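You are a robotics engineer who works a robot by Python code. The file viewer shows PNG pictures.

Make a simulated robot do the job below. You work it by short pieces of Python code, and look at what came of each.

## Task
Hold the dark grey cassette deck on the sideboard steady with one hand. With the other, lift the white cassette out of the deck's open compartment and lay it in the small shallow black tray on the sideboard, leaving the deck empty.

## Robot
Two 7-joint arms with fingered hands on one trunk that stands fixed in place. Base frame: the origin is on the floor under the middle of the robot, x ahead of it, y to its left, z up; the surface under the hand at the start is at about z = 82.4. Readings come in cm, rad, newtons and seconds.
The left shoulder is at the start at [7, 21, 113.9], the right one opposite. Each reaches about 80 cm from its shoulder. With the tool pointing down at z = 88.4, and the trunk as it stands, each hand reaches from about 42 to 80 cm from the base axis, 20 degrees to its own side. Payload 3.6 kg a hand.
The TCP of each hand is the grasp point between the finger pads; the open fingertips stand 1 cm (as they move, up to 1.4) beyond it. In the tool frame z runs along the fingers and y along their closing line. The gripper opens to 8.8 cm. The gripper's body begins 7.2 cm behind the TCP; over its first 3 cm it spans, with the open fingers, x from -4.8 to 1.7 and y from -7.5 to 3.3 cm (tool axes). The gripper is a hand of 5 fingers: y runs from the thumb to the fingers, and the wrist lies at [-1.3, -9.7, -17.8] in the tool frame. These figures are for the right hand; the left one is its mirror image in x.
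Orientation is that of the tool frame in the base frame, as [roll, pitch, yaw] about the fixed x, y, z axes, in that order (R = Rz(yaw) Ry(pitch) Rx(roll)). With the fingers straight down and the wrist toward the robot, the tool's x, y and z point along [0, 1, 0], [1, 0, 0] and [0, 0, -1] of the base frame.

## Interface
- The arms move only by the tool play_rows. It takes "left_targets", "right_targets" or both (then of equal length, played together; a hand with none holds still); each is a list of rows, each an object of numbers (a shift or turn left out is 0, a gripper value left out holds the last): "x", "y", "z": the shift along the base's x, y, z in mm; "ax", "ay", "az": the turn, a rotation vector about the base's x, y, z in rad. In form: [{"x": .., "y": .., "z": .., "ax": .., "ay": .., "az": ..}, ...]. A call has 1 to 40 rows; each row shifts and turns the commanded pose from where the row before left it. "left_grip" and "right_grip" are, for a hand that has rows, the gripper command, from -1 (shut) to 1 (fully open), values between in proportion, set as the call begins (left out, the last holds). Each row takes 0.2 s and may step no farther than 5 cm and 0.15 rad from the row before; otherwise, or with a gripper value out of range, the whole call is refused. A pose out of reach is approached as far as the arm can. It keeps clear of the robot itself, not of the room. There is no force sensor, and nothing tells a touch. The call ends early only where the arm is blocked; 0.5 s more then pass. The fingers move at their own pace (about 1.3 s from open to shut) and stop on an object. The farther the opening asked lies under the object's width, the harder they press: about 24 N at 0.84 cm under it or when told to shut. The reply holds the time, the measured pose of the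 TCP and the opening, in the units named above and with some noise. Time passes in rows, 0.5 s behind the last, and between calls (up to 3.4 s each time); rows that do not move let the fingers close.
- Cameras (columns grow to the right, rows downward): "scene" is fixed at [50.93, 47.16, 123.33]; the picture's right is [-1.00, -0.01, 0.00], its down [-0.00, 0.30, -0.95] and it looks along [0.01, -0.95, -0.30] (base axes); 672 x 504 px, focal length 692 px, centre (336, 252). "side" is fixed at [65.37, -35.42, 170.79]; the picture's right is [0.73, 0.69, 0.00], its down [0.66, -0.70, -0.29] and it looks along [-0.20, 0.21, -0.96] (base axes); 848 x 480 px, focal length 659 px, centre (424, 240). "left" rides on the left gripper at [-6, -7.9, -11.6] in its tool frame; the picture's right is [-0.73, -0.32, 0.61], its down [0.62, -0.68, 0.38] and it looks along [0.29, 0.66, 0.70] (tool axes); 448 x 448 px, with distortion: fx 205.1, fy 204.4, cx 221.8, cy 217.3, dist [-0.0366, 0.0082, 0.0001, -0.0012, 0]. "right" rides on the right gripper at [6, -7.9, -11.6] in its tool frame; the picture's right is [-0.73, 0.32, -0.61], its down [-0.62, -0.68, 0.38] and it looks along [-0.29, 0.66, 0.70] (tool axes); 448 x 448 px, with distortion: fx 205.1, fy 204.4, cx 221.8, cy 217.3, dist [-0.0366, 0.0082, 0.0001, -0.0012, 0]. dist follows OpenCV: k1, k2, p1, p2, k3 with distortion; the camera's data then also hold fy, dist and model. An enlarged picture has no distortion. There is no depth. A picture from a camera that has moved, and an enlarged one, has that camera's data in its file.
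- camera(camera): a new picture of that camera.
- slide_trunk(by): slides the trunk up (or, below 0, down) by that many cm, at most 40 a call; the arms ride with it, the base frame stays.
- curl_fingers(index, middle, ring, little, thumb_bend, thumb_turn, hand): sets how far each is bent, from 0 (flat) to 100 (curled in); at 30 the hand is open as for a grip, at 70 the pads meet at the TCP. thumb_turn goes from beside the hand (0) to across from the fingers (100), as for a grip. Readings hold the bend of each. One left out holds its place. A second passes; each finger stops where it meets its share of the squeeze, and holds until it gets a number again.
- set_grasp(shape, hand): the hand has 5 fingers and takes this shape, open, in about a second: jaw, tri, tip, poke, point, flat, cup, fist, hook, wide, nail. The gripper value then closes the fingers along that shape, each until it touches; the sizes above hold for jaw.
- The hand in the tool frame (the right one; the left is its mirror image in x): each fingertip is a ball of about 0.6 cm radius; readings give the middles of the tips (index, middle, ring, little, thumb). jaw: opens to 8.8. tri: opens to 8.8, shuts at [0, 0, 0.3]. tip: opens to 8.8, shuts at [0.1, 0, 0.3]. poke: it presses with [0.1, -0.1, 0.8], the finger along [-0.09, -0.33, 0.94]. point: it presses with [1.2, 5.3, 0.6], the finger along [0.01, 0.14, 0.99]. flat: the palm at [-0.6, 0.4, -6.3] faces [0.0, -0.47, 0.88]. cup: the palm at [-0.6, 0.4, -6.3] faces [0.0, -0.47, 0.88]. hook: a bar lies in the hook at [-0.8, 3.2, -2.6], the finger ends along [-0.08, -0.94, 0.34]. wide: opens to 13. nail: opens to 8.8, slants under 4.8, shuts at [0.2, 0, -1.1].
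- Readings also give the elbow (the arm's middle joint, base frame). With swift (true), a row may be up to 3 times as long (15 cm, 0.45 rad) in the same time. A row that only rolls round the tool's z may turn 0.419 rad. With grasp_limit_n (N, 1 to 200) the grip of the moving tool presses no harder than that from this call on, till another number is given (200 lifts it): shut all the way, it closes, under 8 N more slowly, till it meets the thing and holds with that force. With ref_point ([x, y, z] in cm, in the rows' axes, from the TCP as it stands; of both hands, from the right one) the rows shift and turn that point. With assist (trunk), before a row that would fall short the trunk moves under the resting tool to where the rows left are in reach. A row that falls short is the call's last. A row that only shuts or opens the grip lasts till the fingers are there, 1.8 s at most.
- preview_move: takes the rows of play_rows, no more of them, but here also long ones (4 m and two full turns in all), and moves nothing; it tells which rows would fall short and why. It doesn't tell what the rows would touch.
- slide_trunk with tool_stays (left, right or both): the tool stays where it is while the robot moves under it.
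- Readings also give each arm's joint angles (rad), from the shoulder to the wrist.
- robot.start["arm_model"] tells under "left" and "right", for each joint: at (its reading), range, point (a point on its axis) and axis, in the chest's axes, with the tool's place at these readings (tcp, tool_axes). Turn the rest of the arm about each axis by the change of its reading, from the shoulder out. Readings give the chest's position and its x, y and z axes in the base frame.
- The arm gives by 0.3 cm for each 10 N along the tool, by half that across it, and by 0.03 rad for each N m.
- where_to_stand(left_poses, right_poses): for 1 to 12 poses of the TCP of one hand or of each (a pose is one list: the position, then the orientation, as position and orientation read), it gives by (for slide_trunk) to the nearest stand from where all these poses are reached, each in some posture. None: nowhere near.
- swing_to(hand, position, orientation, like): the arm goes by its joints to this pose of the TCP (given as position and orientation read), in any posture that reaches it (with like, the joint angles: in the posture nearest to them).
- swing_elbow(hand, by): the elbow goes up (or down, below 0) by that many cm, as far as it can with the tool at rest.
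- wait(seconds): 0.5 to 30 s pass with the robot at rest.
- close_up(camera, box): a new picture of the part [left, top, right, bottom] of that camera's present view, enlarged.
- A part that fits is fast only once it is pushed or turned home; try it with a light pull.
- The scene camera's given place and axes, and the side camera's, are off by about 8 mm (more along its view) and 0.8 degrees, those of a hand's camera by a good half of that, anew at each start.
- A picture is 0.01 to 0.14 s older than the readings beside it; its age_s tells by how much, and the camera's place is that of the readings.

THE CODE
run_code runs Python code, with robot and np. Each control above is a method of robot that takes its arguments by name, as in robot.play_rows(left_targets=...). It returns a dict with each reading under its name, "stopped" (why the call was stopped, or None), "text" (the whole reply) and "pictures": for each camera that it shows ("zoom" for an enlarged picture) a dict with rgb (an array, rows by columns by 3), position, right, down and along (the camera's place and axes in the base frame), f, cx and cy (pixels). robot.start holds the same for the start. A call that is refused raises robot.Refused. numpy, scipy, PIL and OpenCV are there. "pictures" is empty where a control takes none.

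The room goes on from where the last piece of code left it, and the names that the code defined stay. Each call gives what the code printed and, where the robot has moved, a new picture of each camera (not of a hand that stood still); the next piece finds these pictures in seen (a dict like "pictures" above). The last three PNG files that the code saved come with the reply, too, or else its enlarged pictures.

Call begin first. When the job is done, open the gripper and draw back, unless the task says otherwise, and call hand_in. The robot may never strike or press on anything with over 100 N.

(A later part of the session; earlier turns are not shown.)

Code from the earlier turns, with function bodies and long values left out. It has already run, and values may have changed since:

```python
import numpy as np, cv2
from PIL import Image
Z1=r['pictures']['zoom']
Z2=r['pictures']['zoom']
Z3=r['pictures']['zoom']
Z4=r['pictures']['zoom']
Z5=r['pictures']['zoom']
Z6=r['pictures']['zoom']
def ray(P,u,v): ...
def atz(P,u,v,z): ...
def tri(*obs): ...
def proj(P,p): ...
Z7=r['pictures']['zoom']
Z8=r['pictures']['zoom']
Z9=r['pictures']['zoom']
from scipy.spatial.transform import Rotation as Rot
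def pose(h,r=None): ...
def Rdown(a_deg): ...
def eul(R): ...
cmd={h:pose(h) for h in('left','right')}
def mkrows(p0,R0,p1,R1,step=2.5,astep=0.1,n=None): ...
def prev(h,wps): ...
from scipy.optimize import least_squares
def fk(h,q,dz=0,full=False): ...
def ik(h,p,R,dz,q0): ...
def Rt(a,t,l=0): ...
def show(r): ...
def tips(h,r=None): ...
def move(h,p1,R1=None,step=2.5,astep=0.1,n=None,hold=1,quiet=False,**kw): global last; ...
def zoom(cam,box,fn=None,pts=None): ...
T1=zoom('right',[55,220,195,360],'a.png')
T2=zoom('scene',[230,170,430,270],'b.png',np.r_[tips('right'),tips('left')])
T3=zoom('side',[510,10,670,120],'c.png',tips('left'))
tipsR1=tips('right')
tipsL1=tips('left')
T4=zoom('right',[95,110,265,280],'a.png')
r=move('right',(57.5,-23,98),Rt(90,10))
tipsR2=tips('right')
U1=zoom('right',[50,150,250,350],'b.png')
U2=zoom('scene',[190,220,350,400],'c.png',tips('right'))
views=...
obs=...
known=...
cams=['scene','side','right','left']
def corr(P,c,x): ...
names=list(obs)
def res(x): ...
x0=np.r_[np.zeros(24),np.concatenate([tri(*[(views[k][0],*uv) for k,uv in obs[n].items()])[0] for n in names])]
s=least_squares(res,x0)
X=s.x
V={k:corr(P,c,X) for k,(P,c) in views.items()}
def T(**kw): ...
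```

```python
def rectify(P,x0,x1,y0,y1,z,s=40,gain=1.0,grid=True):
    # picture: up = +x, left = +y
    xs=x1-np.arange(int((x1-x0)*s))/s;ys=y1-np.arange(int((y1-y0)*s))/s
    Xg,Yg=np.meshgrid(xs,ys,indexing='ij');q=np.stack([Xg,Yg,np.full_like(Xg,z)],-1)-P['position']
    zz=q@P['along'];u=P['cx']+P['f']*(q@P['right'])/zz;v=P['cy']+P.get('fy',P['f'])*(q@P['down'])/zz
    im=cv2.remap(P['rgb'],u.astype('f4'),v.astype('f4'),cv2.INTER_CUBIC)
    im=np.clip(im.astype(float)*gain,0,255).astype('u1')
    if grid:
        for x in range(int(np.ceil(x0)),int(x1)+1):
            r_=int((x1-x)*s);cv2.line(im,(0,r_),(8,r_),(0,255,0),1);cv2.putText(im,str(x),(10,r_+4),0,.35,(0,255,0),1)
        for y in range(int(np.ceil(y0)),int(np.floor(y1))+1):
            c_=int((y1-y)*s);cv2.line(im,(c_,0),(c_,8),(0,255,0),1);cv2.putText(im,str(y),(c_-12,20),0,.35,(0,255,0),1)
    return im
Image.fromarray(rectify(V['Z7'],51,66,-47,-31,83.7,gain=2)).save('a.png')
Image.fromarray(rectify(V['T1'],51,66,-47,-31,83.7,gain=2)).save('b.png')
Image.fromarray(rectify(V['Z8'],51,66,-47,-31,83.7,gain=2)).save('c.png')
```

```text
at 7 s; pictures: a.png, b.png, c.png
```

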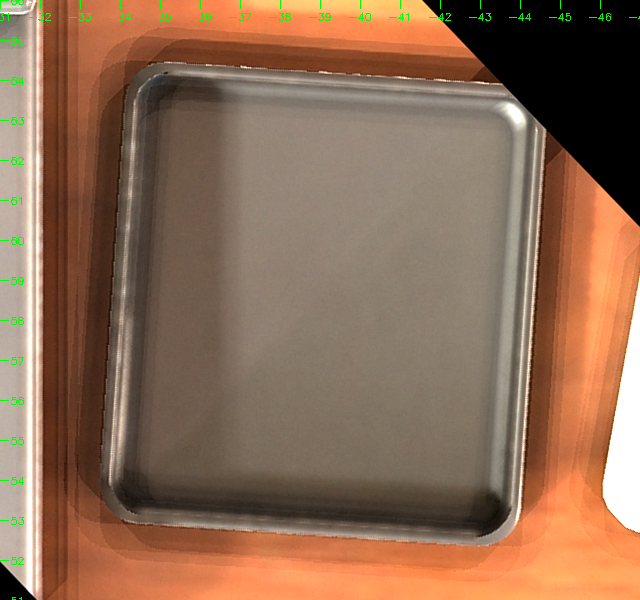

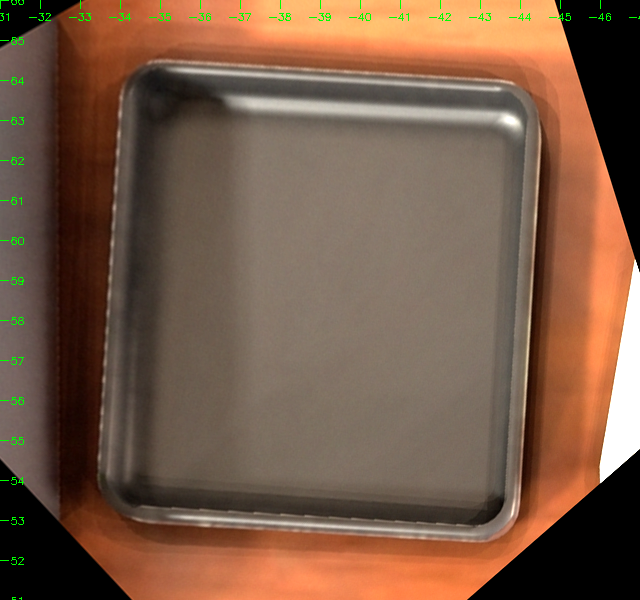

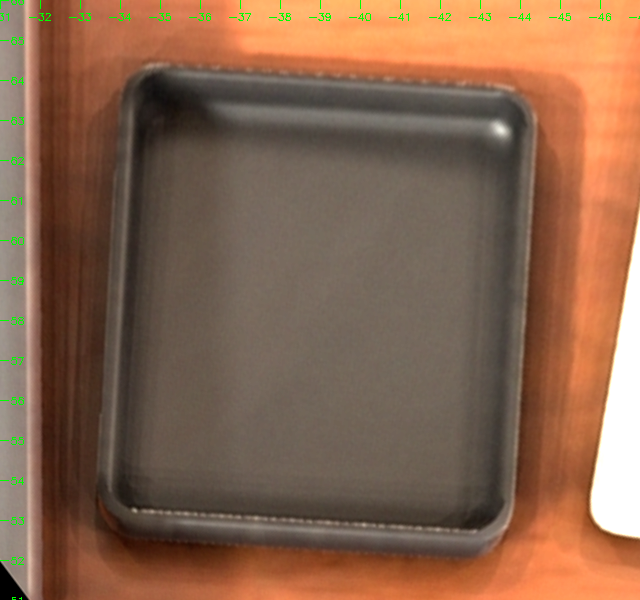

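```python
r=move('right',(57.5,-28,97),Rt(90,10))
cmd['left']=pose('left')
print(prev('left',[((52.3,-13.4,102),Rdown(0)),((52.3,-13.4,87),Rdown(0))]))
r=move('left',(52.3,-13.4,103),Rdown(0),left_grip=-1)
r=move('left',(52.3,-13.4,92),Rdown(0),step=2);show(r)
print(r['left_fingertips']);print(tips('left'))
def zoomc(cam,box,fn,pts=None):
    Z=corr(robot.close_up(camera=cam,box=[int(b) for b in box])['pictures']['zoom'],cam,X)
    im=Z['rgb'].copy()
    if pts is not None:
        for p in pts:
            u,v=proj(Z,p);cv2.drawMarker(im,(int(round(u)),int(round(v))),(255,0,0),cv2.MARKER_CROSS,7,1)
    Image.fromarray(im).save(fn);return Z
_=zoomc('scene',[220,240,420,410],'a.png',tips('left'))
_=zoomc('side',[400,150,600,330],'b.png',tips('left'))
```

```text
right at [ 57.46 -28.02  97.24] err [-0.04 -0.02  0.24] rot err [0.007, 0.001, 0.001] w 8.78
every row is in reach
left fingertips at the last pose, as now bent (base frame): [[57.0, -13.9, 86.7], [57.1, -12.5, 86.6], [57.1, -11.1, 86.9], [56.9, -9.8, 88.5], [47.1, -13.4, 86.8]]
left at [ 52.15 -13.48 103.07] err [-0.15 -0.08  0.07] rot err [0.001, -0.003, 0.003] w 0.0
left at [ 51.93 -13.28  91.83] err [-0.37  0.12 -0.17] rot err [-0.001, -0.001, 0.001] w 0.0
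left [51.93, -13.28, 91.83] [3.141, 0.001, 1.572] w 0.0 bend [72.0, 72.0, 71.0, 71.0, 77.0, 100.0] q [1.677, -0.051, -1.784, 1.557, -2.136, 1.41, -1.424]
right [57.35, -27.98, 97.14] [3.134, 0.174, 3.141] w 8.78 bend [30.0, 30.0, 30.0, 30.0, 30.0, 97.0] q [1.806, 1.025, -1.854, 1.429, 2.292, -1.141, -1.405]
stopped None t 13.0 chest [2.43, -0.21, 113.97]
[[-0.53, -0.1, 0.22], [0.71, 0.08, 0.14], [2.21, 0.19, -0.08], [3.62, 0.37, -1.05], [-0.01, 0.57, -0.2]]
[[ 51.83 -13.81  91.61]
 [ 52.01 -12.57  91.69]
 [ 52.12 -11.07  91.91]
 [ 52.3   -9.66  92.88]
 [ 52.5  -13.29  92.03]]
at 13 s; pictures: scene, right, left, side, a.png, b.png
```

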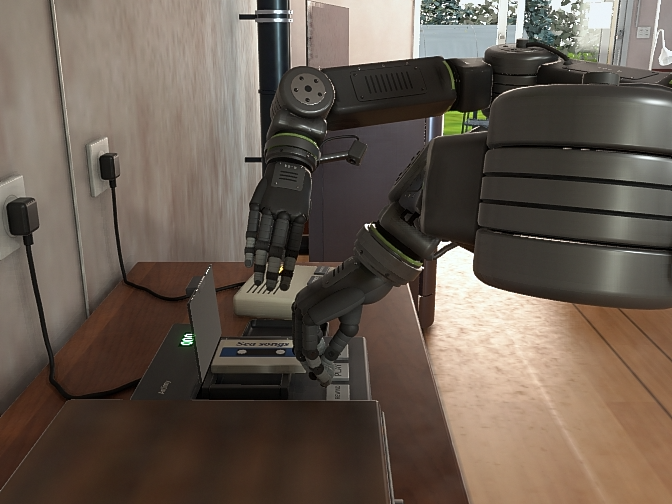

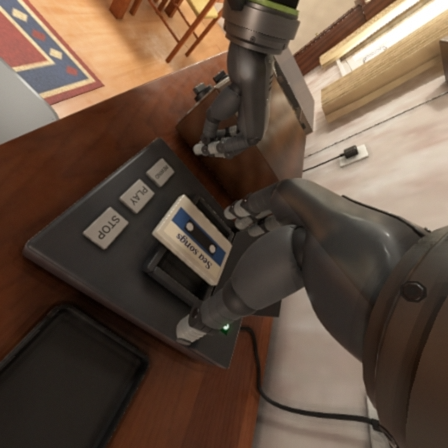

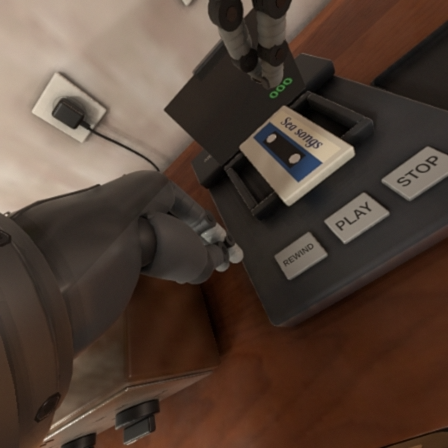

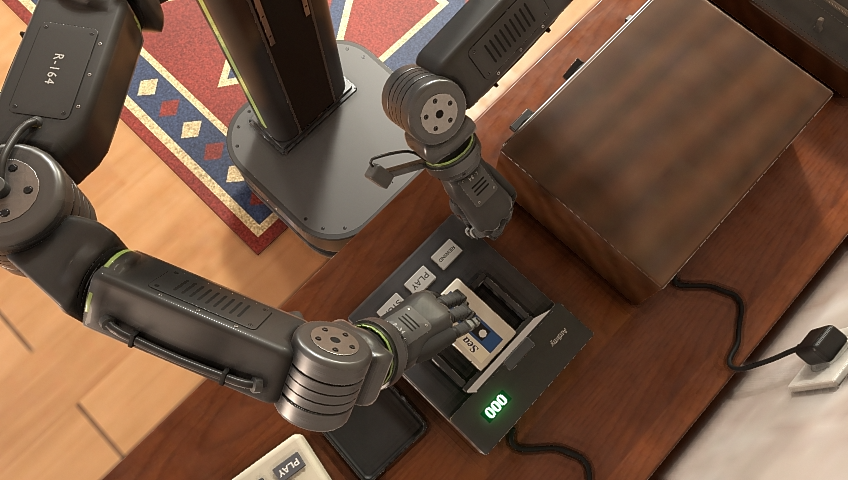

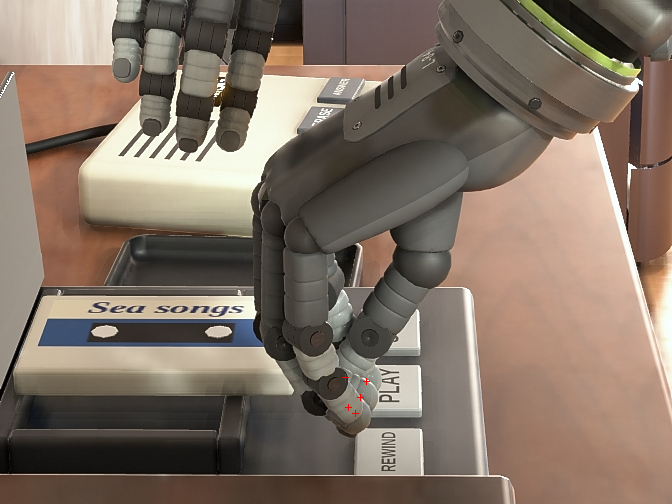

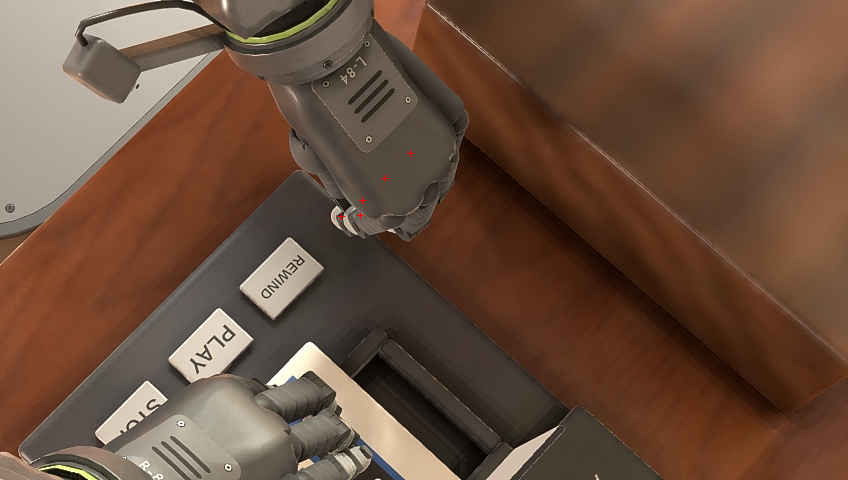

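```python
RL=Rot.from_euler('y',-4,degrees=True).as_matrix()@Rdown(0)
r=move('left',(52.9,-13.7,91),RL,left_grip=-0.85,hold=3)
print(r['left_fingertips'],r['left_bend'])
r=move('left',(52.9,-13.7,88.7),RL,step=0.8,hold=2);show(r)
print(tips('left'))
_=zoomc('left',[170,170,370,370],'a.png',tips('left'))
_=zoomc('right',[110,110,260,260],'b.png',tips('left'))
```

```text
left at [ 52.54 -13.63  90.95] err [-0.36  0.07 -0.05] rot err [0.003, -0.002, 0.003] w 0.45
[[-0.45, 0.25, 0.1], [0.84, 0.39, 0.16], [2.26, 1.07, 0.12], [3.56, 1.17, -0.93], [0.18, 0.5, -0.33]] [72.0, 71.0, 67.0, 66.0, 76.0, 100.0]
left at [ 52.48 -13.73  88.68] err [-0.42 -0.03 -0.02] rot err [0.003, -0.002, 0.001] w 0.38
left [52.48, -13.73, 88.68] [3.07, -0.003, 1.572] w 0.38 bend [72.0, 71.0, 67.0, 66.0, 76.0, 100.0] q [1.56, -0.066, -1.801, 1.536, -2.321, 1.424, -1.389]
right [57.36, -27.98, 97.15] [3.134, 0.174, 3.141] w 8.78 bend [30.0, 30.0, 30.0, 30.0, 30.0, 97.0] q [1.801, 1.025, -1.857, 1.429, 2.292, -1.134, -1.41]
stopped None t 15.3 chest [2.48, -0.19, 114.13]
[[ 52.74 -14.18  88.6 ]
 [ 52.88 -12.89  88.55]
 [ 53.55 -11.47  88.64]
 [ 53.58 -10.17  89.7 ]
 [ 52.95 -13.55  89.05]]
at 15 s; pictures: scene, left, side, a.png, b.png
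```

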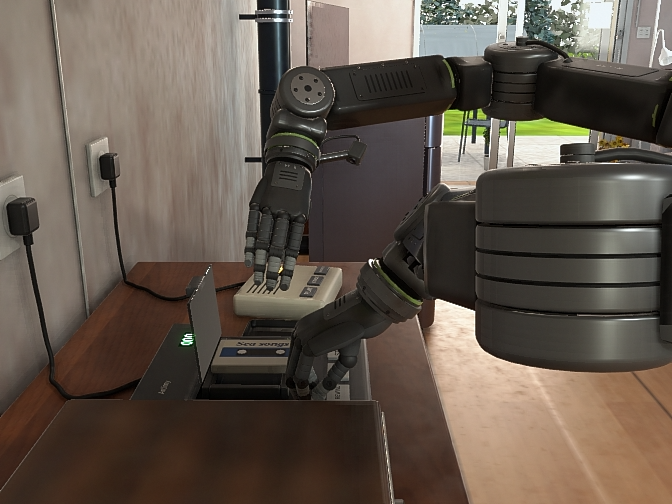

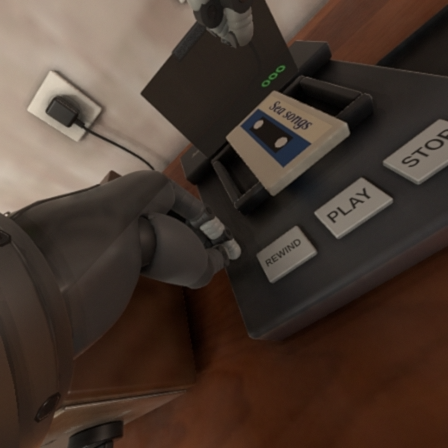

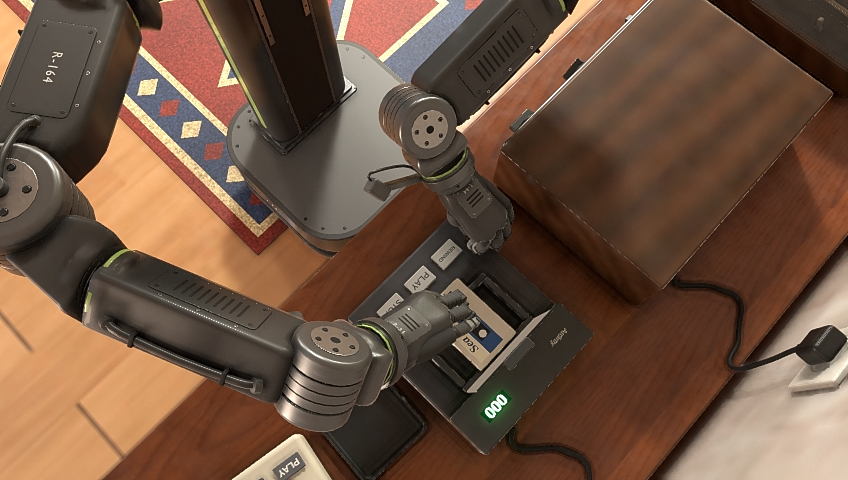

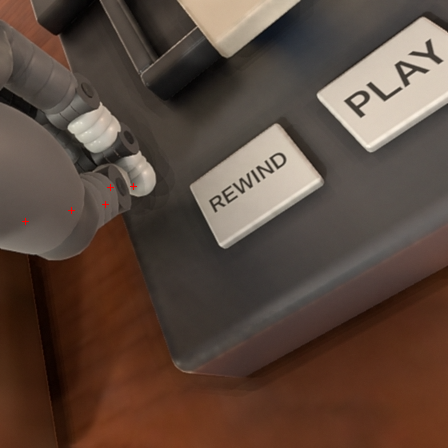

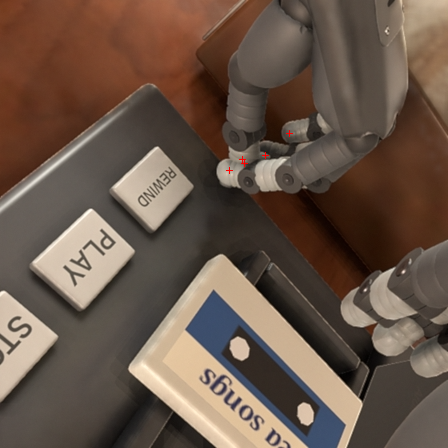

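```python
r=move('left',(53.0,-13.6,88.7),RL,left_grip=-0.72,hold=4)
print(r['left_fingertips'],r['left_bend']);print(tips('left'))
for z in (88.2,87.9,87.7,87.5,87.3):
    r=move('left',(53.0,-13.6,z),RL,hold=1);print('  ',r['left_bend'],tips('left')[:,2])
_=zoomc('left',[170,170,370,370],'a.png',tips('left'))
_=zoomc('right',[110,110,260,260],'b.png',tips('left'))
```

```text
left at [ 52.71 -13.59  88.6 ] err [-0.29  0.01 -0.1 ] rot err [0.003, -0.002, 0.003] w 1.22
[[-0.56, 1.17, 0.28], [0.88, 1.19, 0.29], [2.28, 1.33, 0.01], [3.64, 1.44, -0.97], [0.0, -1.34, 0.29]] [65.0, 65.0, 64.0, 64.0, 65.0, 100.0]
[[ 53.9  -14.15  88.4 ]
 [ 53.91 -12.71  88.4 ]
 [ 54.03 -11.31  88.69]
 [ 54.07  -9.95  89.68]
 [ 51.39 -13.59  88.21]]
left at [ 52.66 -13.62  88.3 ] err [-0.34 -0.02  0.1 ] rot err [0.001, -0.002, 0.002] w 1.22
   [65.0, 65.0, 64.0, 64.0, 65.0, 100.0] [88.1  88.1  88.39 89.37 87.91]
left at [ 52.73 -13.6   87.92] err [-0.27  0.    0.02] rot err [0.001, -0.001, 0.002] w 1.23
   [65.0, 65.0, 64.0, 64.0, 65.0, 100.0] [87.72 87.72 88.01 88.99 87.68]
left at [ 52.55 -13.65  87.92] err [-0.45 -0.05  0.22] rot err [0.001, -0.001, 0.002] w 1.35
   [65.0, 65.0, 64.0, 64.0, 63.0, 100.0] [87.72 87.72 88.01 88.99 87.66]
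left at [ 52.55 -13.5   87.88] err [-0.45  0.1   0.38] rot err [-0.001, 0.0, 0.0] w 1.34
   [65.0, 65.0, 64.0, 64.0, 64.0, 100.0] [87.68 87.67 87.96 88.94 87.62]
left at [ 52.61 -13.66  88.04] err [-0.39 -0.06  0.74] rot err [-0.001, 0.0, 0.0] w 1.33
   [65.0, 65.0, 64.0, 64.0, 64.0, 100.0] [87.84 87.83 88.12 89.1  87.78]
at 19 s; pictures: scene, left, side, a.png, b.png
```

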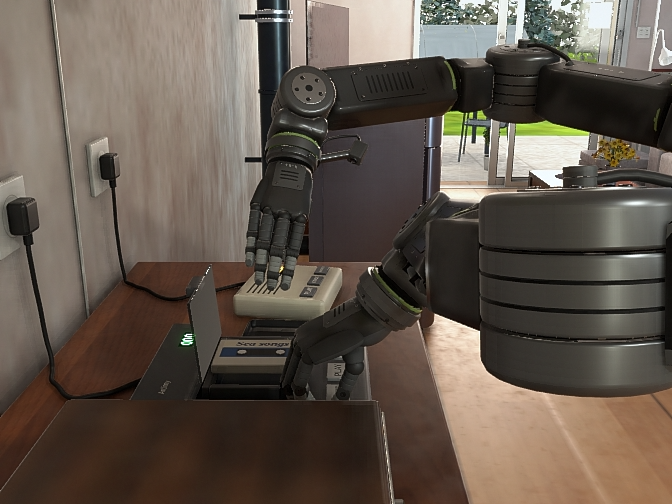

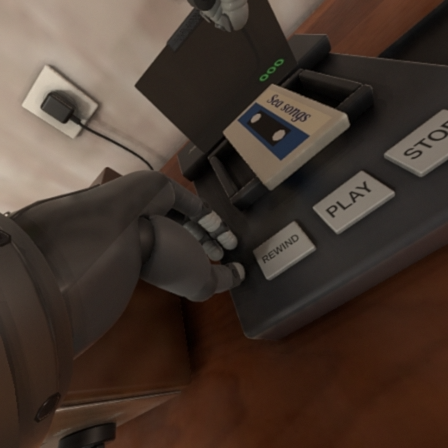

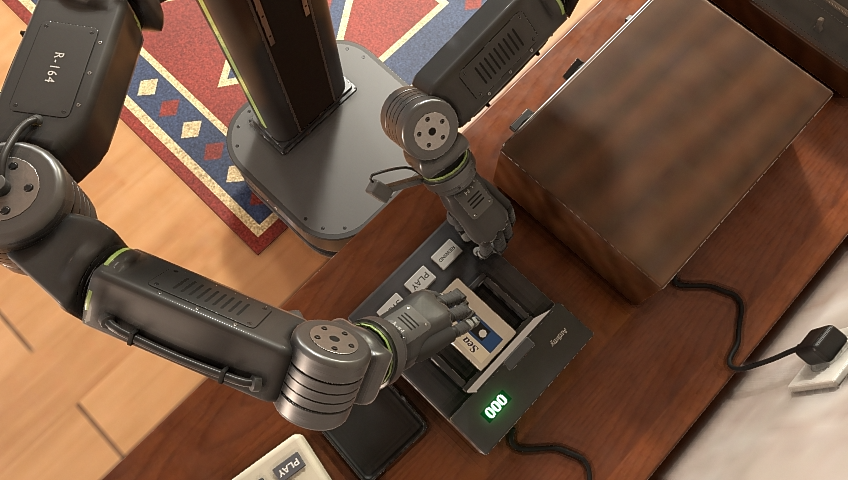

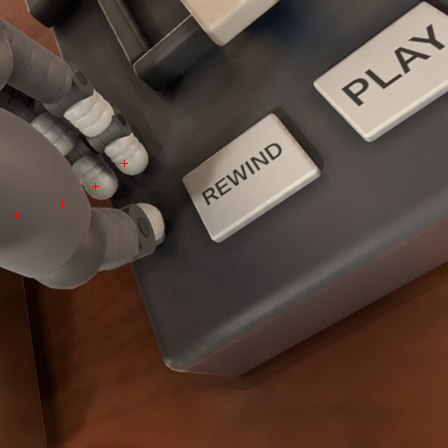

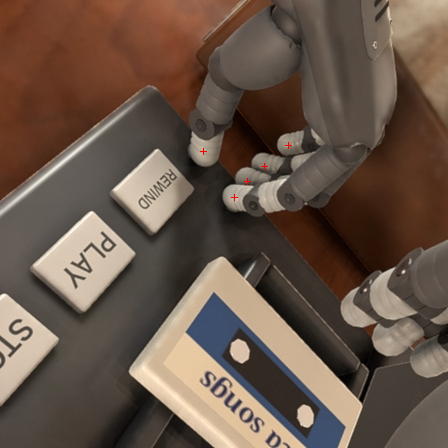

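```python
r=move('left',(53.0,-13.6,87.45),RL,hold=1)
RG=Rt(90,9)
r=move('right',(59.2,-22.0,96),RG,step=1.5,right_grip=0.84,hold=2)
r=move('right',(59.2,-22.0,92),RG,step=1.0,hold=2);show(r)
print(r['right_fingertips']);print(tips('right'))
_=zoomc('scene',[190,280,350,400],'a.png',tips('right'))
_=zoomc('left',[190,30,390,230],'b.png',tips('right'))
_=zoomc('right',[110,180,300,370],'c.png',tips('right'))
```

```text
left at [ 52.68 -13.66  87.94] err [-0.32 -0.06  0.49] rot err [-0.001, 0.002, 0.002] w 0.99
right at [ 59.11 -22.03  96.13] err [-0.09 -0.03  0.13] rot err [0.01, -0.001, 0.003] w 8.09
right at [ 59.12 -21.84  92.13] err [-0.08  0.16  0.13] rot err [0.011, -0.001, 0.003] w 8.09
left [52.72, -13.68, 87.91] [3.073, 0.002, 1.573] w 1.27 bend [65.0, 65.0, 64.0, 64.0, 64.0, 100.0] q [1.55, -0.061, -1.787, 1.531, -2.328, 1.426, -1.403]
right [59.12, -21.84, 92.13] [3.13, 0.158, -3.14] w 8.09 bend [34.0, 33.0, 33.0, 34.0, 33.0, 97.0] q [1.705, 0.878, -1.866, 1.395, 2.285, -1.0, -1.365]
stopped None t 23.7 chest [2.39, -0.1, 113.35]
[[0.52, 4.33, 0.37], [-0.93, 4.61, 0.33], [-2.33, 4.67, -0.02], [-3.53, 4.58, -1.45], [0.0, -4.73, 0.24]]
[[ 58.65 -17.51  91.73]
 [ 60.07 -17.22  92.  ]
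 [ 61.4  -17.17  92.57]
 [ 62.36 -17.27  94.17]
 [ 59.17 -26.57  91.84]]
at 24 s; pictures: scene, right, side, a.png, b.png, c.png
```

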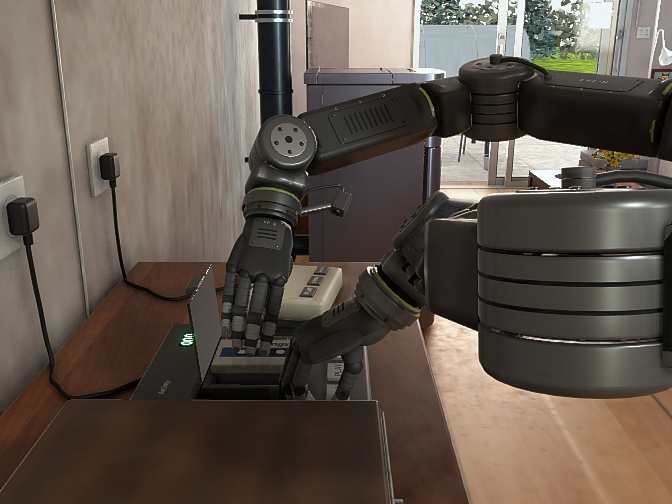

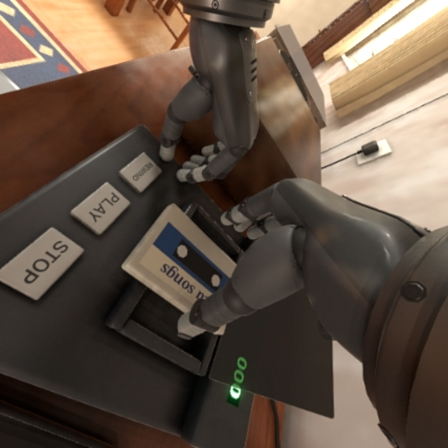

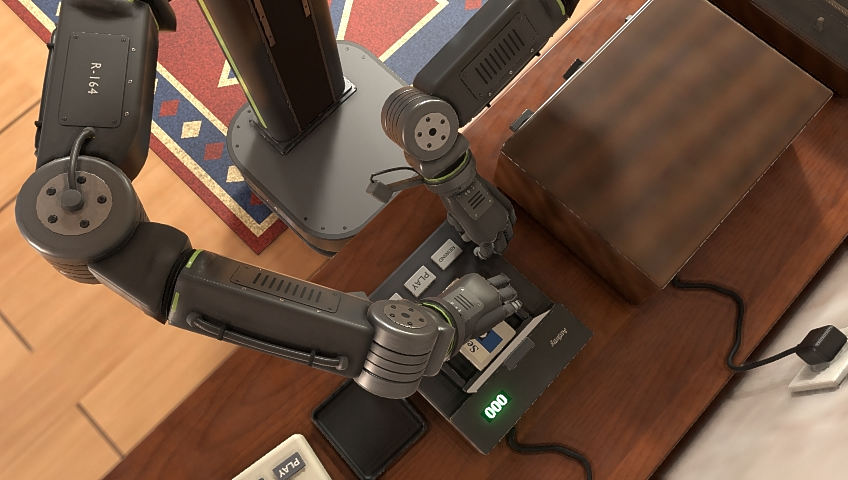

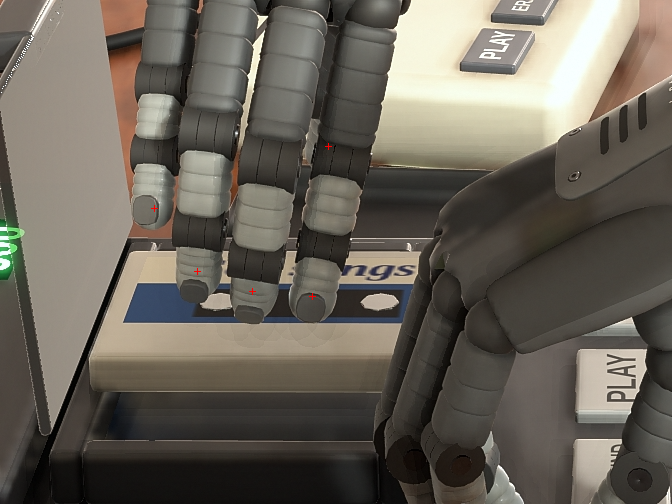

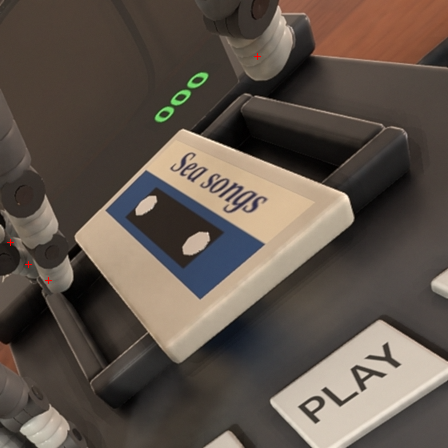

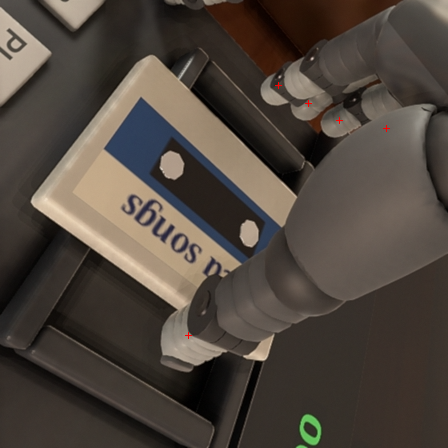

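```python
r=move('right',(59.3,-22.0,89.05),RG,step=0.6,hold=2);show(r)
print(tips('right'))
_=zoomc('scene',[190,300,330,405],'a.png',tips('right'))
_=zoomc('left',[190,50,380,240],'b.png',tips('right'))
_=zoomc('right',[110,170,300,360],'c.png',tips('right'))
```

```text
right at [ 59.3  -21.82  89.03] err [ 0.    0.18 -0.02] rot err [0.011, -0.001, 0.003] w 8.09
left [52.73, -13.68, 87.89] [3.073, 0.002, 1.573] w 1.34 bend [65.0, 65.0, 64.0, 64.0, 63.0, 100.0] q [1.55, -0.061, -1.789, 1.531, -2.328, 1.426, -1.403]
right [59.3, -21.82, 89.03] [3.13, 0.158, -3.14] w 8.09 bend [34.0, 33.0, 33.0, 34.0, 33.0, 97.0] q [1.634, 0.864, -1.854, 1.368, 2.274, -0.963, -1.401]
stopped None t 25.2 chest [2.4, -0.1, 113.35]
[[ 58.83 -17.49  88.63]
 [ 60.25 -17.2   88.9 ]
 [ 61.58 -17.15  89.47]
 [ 62.54 -17.25  91.07]
 [ 59.35 -26.55  88.74]]
at 25 s; pictures: scene, right, side, a.png, b.png, c.png
```

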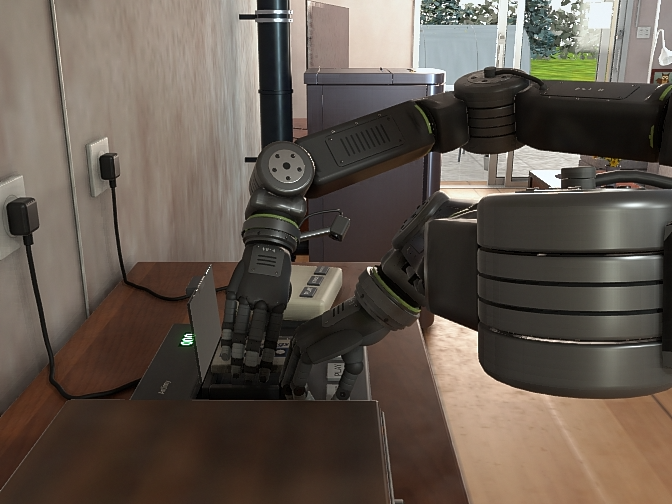

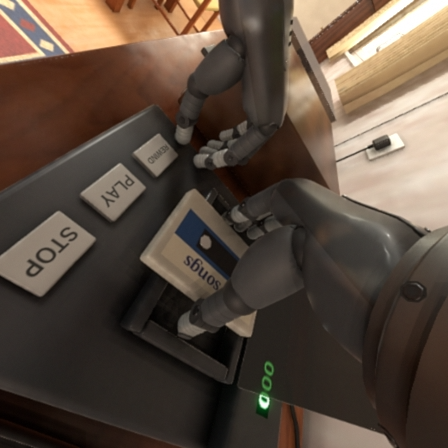

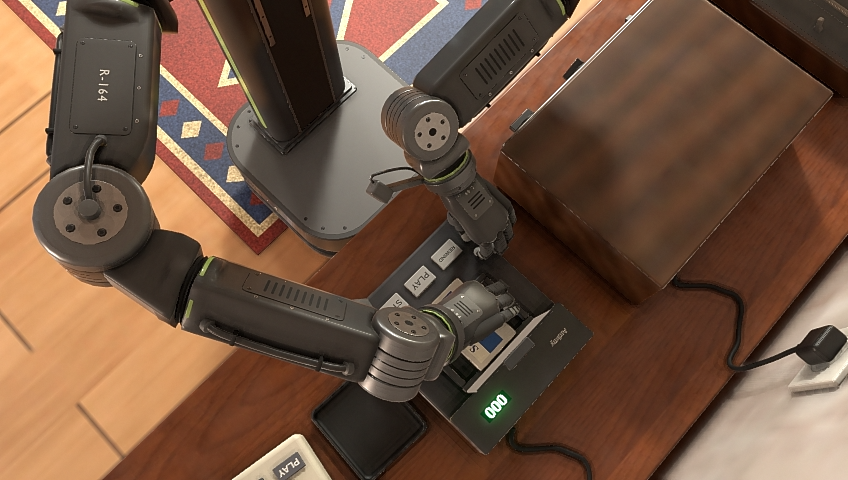

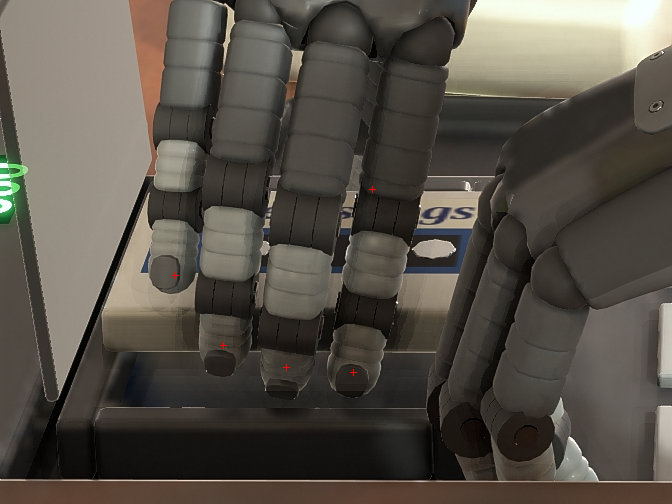

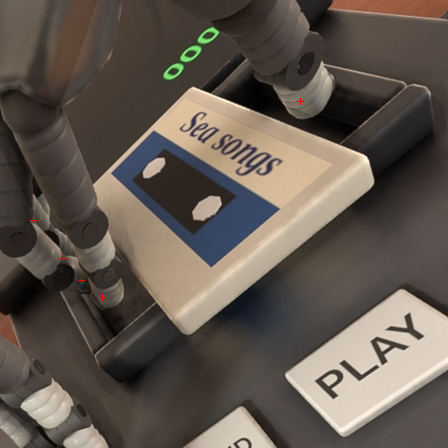

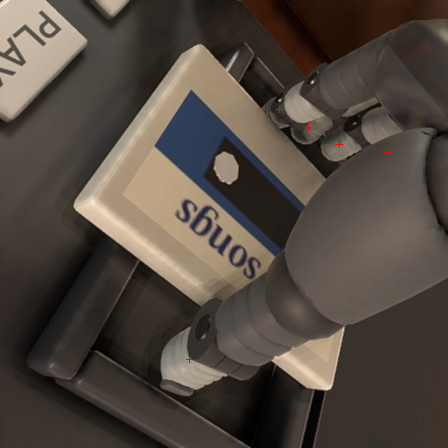

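```python
r=move('right',(59.3,-22.1,89.1),RG,hold=1)
r=move('right',(59.3,-22.1,89.1),RG,hold=7,right_grip=0.22,grasp_limit_n=14);show(r)
print(r['right_fingertips']);print(tips('right'))
poseG=pose('right')
G1=zoomc('scene',[190,300,330,405],'a.png',tips('right'))
G2=zoomc('left',[190,50,380,240],'b.png',tips('right'))
G3=zoomc('right',[110,170,300,360],'c.png',tips('right'))
```

```text
right at [ 59.31 -21.87  89.05] err [ 0.01  0.23 -0.05] rot err [0.011, -0.001, 0.003] w 8.09
right at [ 59.22 -22.01  89.12] err [-0.08  0.09  0.02] rot err [0.011, -0.001, 0.003] w 5.93
left [52.72, -13.68, 87.92] [3.073, 0.002, 1.573] w 1.17 bend [65.0, 65.0, 64.0, 64.0, 65.0, 100.0] q [1.55, -0.061, -1.787, 1.531, -2.328, 1.426, -1.403]
right [59.22, -22.01, 89.12] [3.13, 0.158, -3.14] w 5.93 bend [41.0, 42.0, 42.0, 46.0, 46.0, 99.0] q [1.634, 0.864, -1.852, 1.367, 2.274, -0.967, -1.403]
stopped None t 28.7 chest [2.39, -0.1, 113.35]
[[0.57, 3.67, 0.39], [-0.97, 3.67, 0.27], [-2.27, 3.77, 0.01], [-3.62, 3.5, -1.0], [0.04, -3.33, 0.32]]
[[ 58.71 -18.34  88.69]
 [ 60.21 -18.34  89.05]
 [ 61.45 -18.24  89.51]
 [ 62.63 -18.52  90.72]
 [ 59.24 -25.34  88.76]]
at 29 s; pictures: scene, right, side, a.png, b.png, c.png
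```

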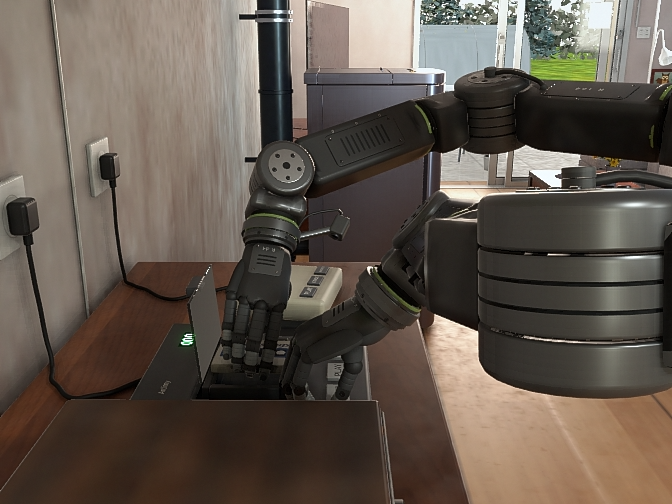

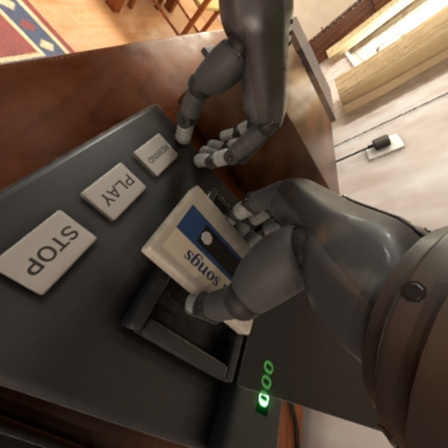

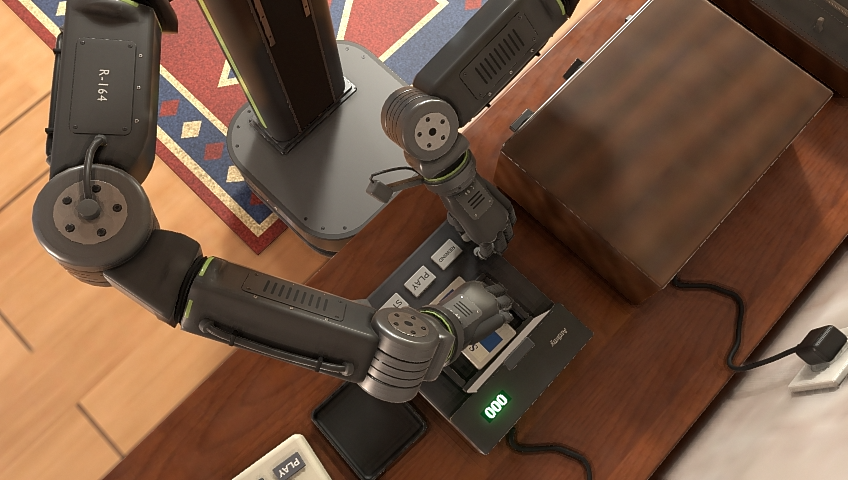

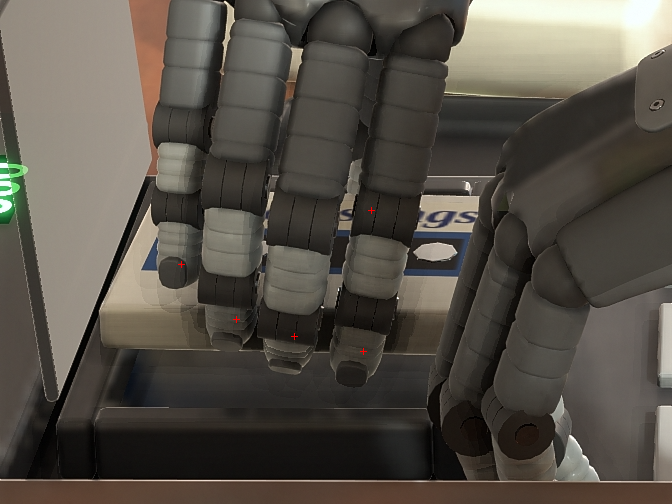

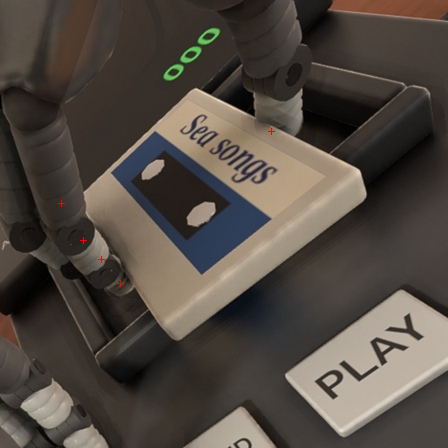

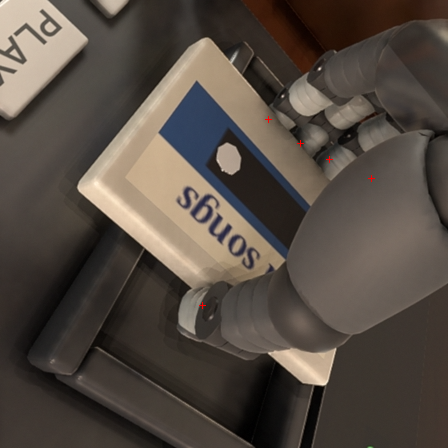

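```python
r=move('right',(59.1,-22.1,90.3),RG,step=0.4,hold=1)
r=move('right',(58.7,-22.2,93.2),RG,step=0.7,hold=2);show(r)
print(r['right_fingertips']);print(tips('right'))
poseH=pose('right')
K1=zoomc('scene',[190,280,330,385],'a.png')
K2=zoomc('left',[190,10,380,200],'b.png')
K3=zoomc('right',[110,170,300,360],'c.png')
```

```text
right at [ 59.   -22.04  90.23] err [-0.1   0.06 -0.07] rot err [0.011, -0.001, 0.003] w 5.97
right at [ 58.71 -22.07  93.17] err [ 0.01  0.13 -0.03] rot err [0.01, -0.001, 0.003] w 5.97
left [52.63, -13.54, 87.96] [3.073, 0.002, 1.573] w 1.36 bend [65.0, 65.0, 64.0, 64.0, 63.0, 100.0] q [1.541, -0.063, -1.796, 1.527, -2.337, 1.421, -1.4]
right [58.71, -22.07, 93.17] [3.131, 0.158, -3.14] w 5.97 bend [41.0, 42.0, 43.0, 46.0, 45.0, 99.0] q [1.709, 0.897, -1.843, 1.421, 2.264, -1.016, -1.34]
stopped None t 31.8 chest [2.36, -0.06, 113.91]
[[0.57, 3.67, 0.39], [-0.99, 3.63, 0.3], [-2.27, 3.77, 0.01], [-3.62, 3.5, -1.0], [0.1, -3.53, 0.28]]
[[ 58.2  -18.4   92.73]
 [ 59.72 -18.44  93.07]
 [ 60.94 -18.3   93.56]
 [ 62.12 -18.58  94.76]
 [ 58.67 -25.6   92.84]]
at 32 s; pictures: scene, right, side, a.png, b.png, c.png
```

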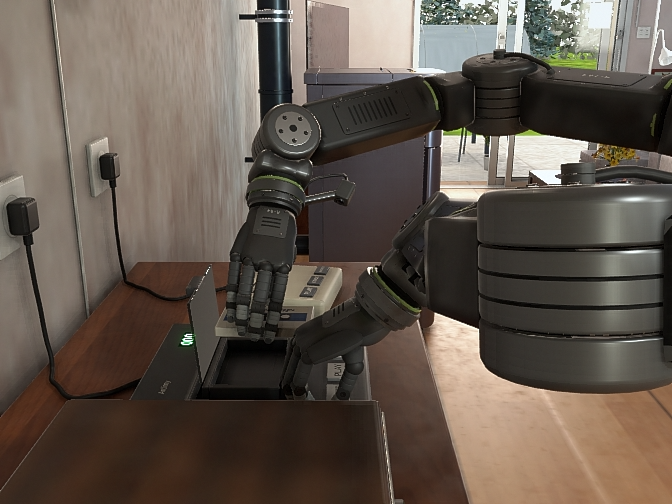

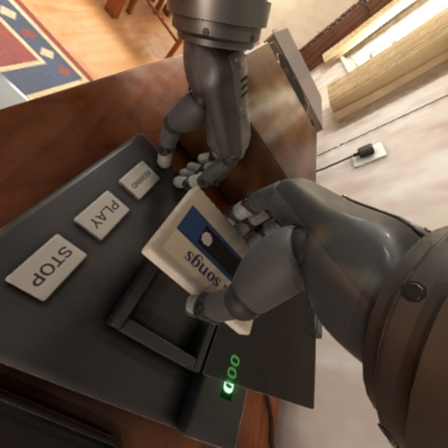

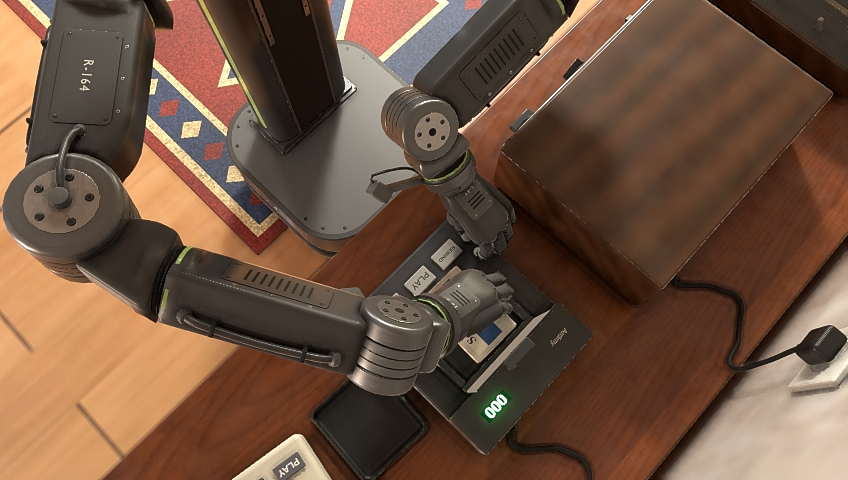

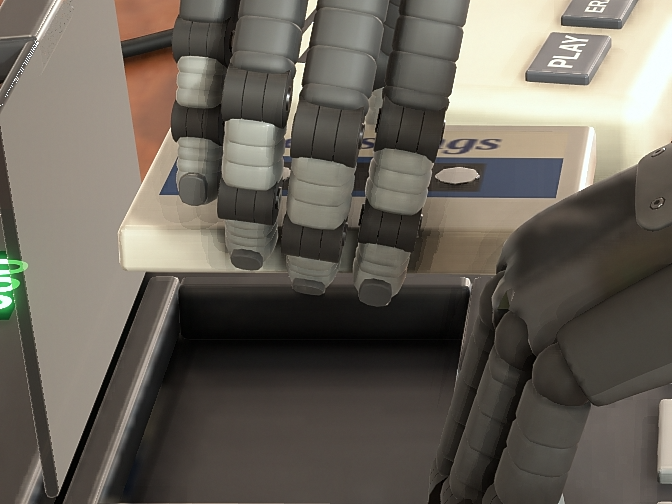

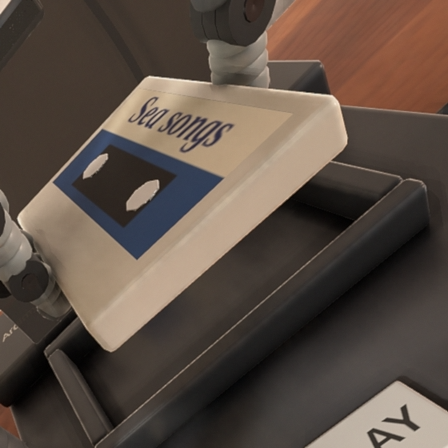

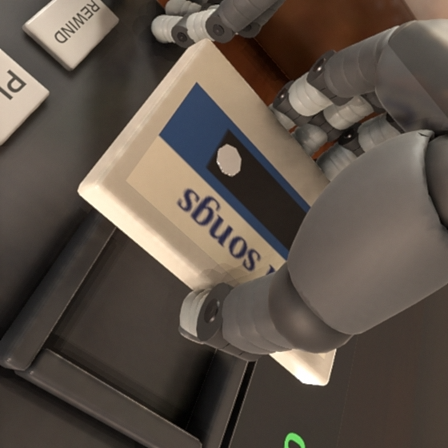

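```python
print('after (right cam)')
for n,uv in dict(hubN=(229,158),blueNL=(199,81),blueNR=(160,133),FR=(326,383)).items(): print(n,atz(G3,*uv,89.47 if n!='FR' else 89.3))
print('before (right cam)')
for n,uv in dict(hubN=(226,167),blueNL=(193,91),blueNR=(156,146),FR=(331,388)).items(): print(n,atz(G3,*uv,89.47 if n!='FR' else 89.3))
print('left cam')
for n,(a,b) in dict(hubN=((206,208),(201,214)),hubF=((154,167),(152,168)),blueNL=((210,265),(202,274)),blueNR=((279,209),(271,218))).items(): print(n,atz(G2,*a,89.47),atz(G2,*b,89.47))
print('lifted')
print('hubN',tri((K1,458,176),(K2,142,195),(K3,229,160)))
print('blueNL',tri((K1,557,198),(K2,139,260),(K3,198,83)))
print('blueNR',tri((K1,561,157),(K2,224,178),(K3,160,135)))
print('blueFL',tri((K1,159,196),(K2,53,183)))
print('FR',tri((K2,146,77),(K3,327,384)))
print(prev('right',[((58.0,-38.9,92.5),Rt(88,9)),((58.0,-38.9,83.5),Rt(88,9))]))
```

```text
after (right cam)
hubN [ 57.51 -21.59  89.47]
blueNL [ 55.36 -20.28  89.47]
blueNR [ 55.24 -22.65  89.47]
FR [ 64.35 -25.11  89.3 ]
before (right cam)
hubN [ 57.56 -21.91  89.47]
blueNL [ 55.37 -20.74  89.47]
blueNR [ 55.35 -23.04  89.47]
FR [ 64.64 -25.14  89.3 ]
left cam
hubN [ 57.5  -22.02  89.47] [ 57.44 -21.79  89.47]
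hubF [ 61.75 -22.03  89.47] [ 61.8  -21.96  89.47]
blueNL [ 55.27 -20.87  89.47] [ 55.19 -20.53  89.47]
blueNR [ 55.17 -23.16  89.47] [ 55.1  -22.85  89.47]
lifted
hubN (array([ 56.81, -21.89,  93.71]), [0.09, 0.09, 0.11])
blueNL (array([ 54.57, -20.66,  93.71]), [0.11, 0.11, 0.18])
blueNR (array([ 54.53, -22.96,  93.7 ]), [0.07, 0.13, 0.15])
blueFL (array([ 63.37, -20.93,  93.57]), [0.03, 0.03])
FR (array([ 63.58, -25.31,  93.62]), [0.07, 0.07])
every row is in reach
right fingertips at the last pose, as now bent (base frame): [[57.6, -35.1, 83.0], [59.0, -35.2, 83.3], [60.3, -35.2, 83.8], [61.5, -35.5, 85.0], [57.8, -42.4, 83.1]]
at 32 s; pictures: scene, side
```

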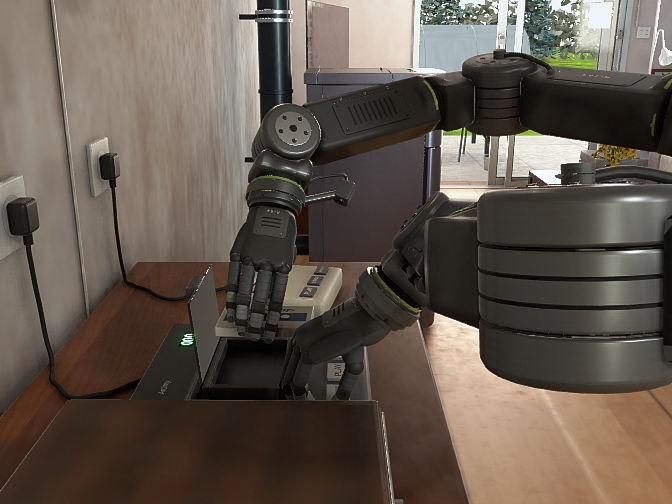

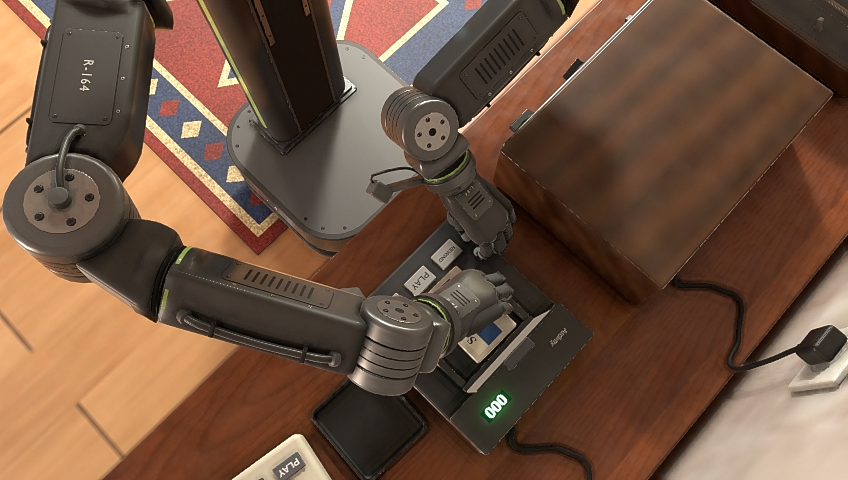

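```python
RP=Rt(88.8,9)
r=move('right',(58.2,-39.15,92.5),RP,step=1.5,hold=1)
r=move('right',(58.2,-39.15,86.0),RP,step=1.0,hold=2);show(r)
print(tips('right'))
M1=zoomc('scene',[220,280,360,385],'a.png')
M2=zoomc('side',[280,330,470,480],'b.png')
M3=zoomc('right',[80,160,300,380],'c.png')
```

```text
right at [ 58.14 -39.13  92.39] err [-0.06  0.02 -0.11] rot err [0.01, 0.005, 0.001] w 5.97
right at [ 58.19 -39.05  86.16] err [-0.01  0.1   0.16] rot err [0.012, 0.005, 0.002] w 6.06
left [52.64, -13.54, 87.98] [3.073, 0.002, 1.573] w 1.29 bend [65.0, 65.0, 64.0, 64.0, 64.0, 100.0] q [1.546, -0.059, -1.791, 1.531, -2.332, 1.424, -1.401]
right [58.19, -39.05, 86.16] [3.13, 0.152, 3.121] w 6.06 bend [41.0, 42.0, 43.0, 46.0, 45.0, 98.0] q [1.506, 0.984, -1.798, 0.967, 2.405, -1.246, -1.848]
stopped None t 37.3 chest [2.23, -0.08, 113.64]
[[ 57.9  -35.4   85.79]
 [ 59.23 -35.29  86.11]
 [ 60.58 -35.51  86.51]
 [ 61.68 -35.63  87.74]
 [ 57.98 -42.41  85.78]]
at 37 s; pictures: scene, right, side, a.png, b.png, c.png
```

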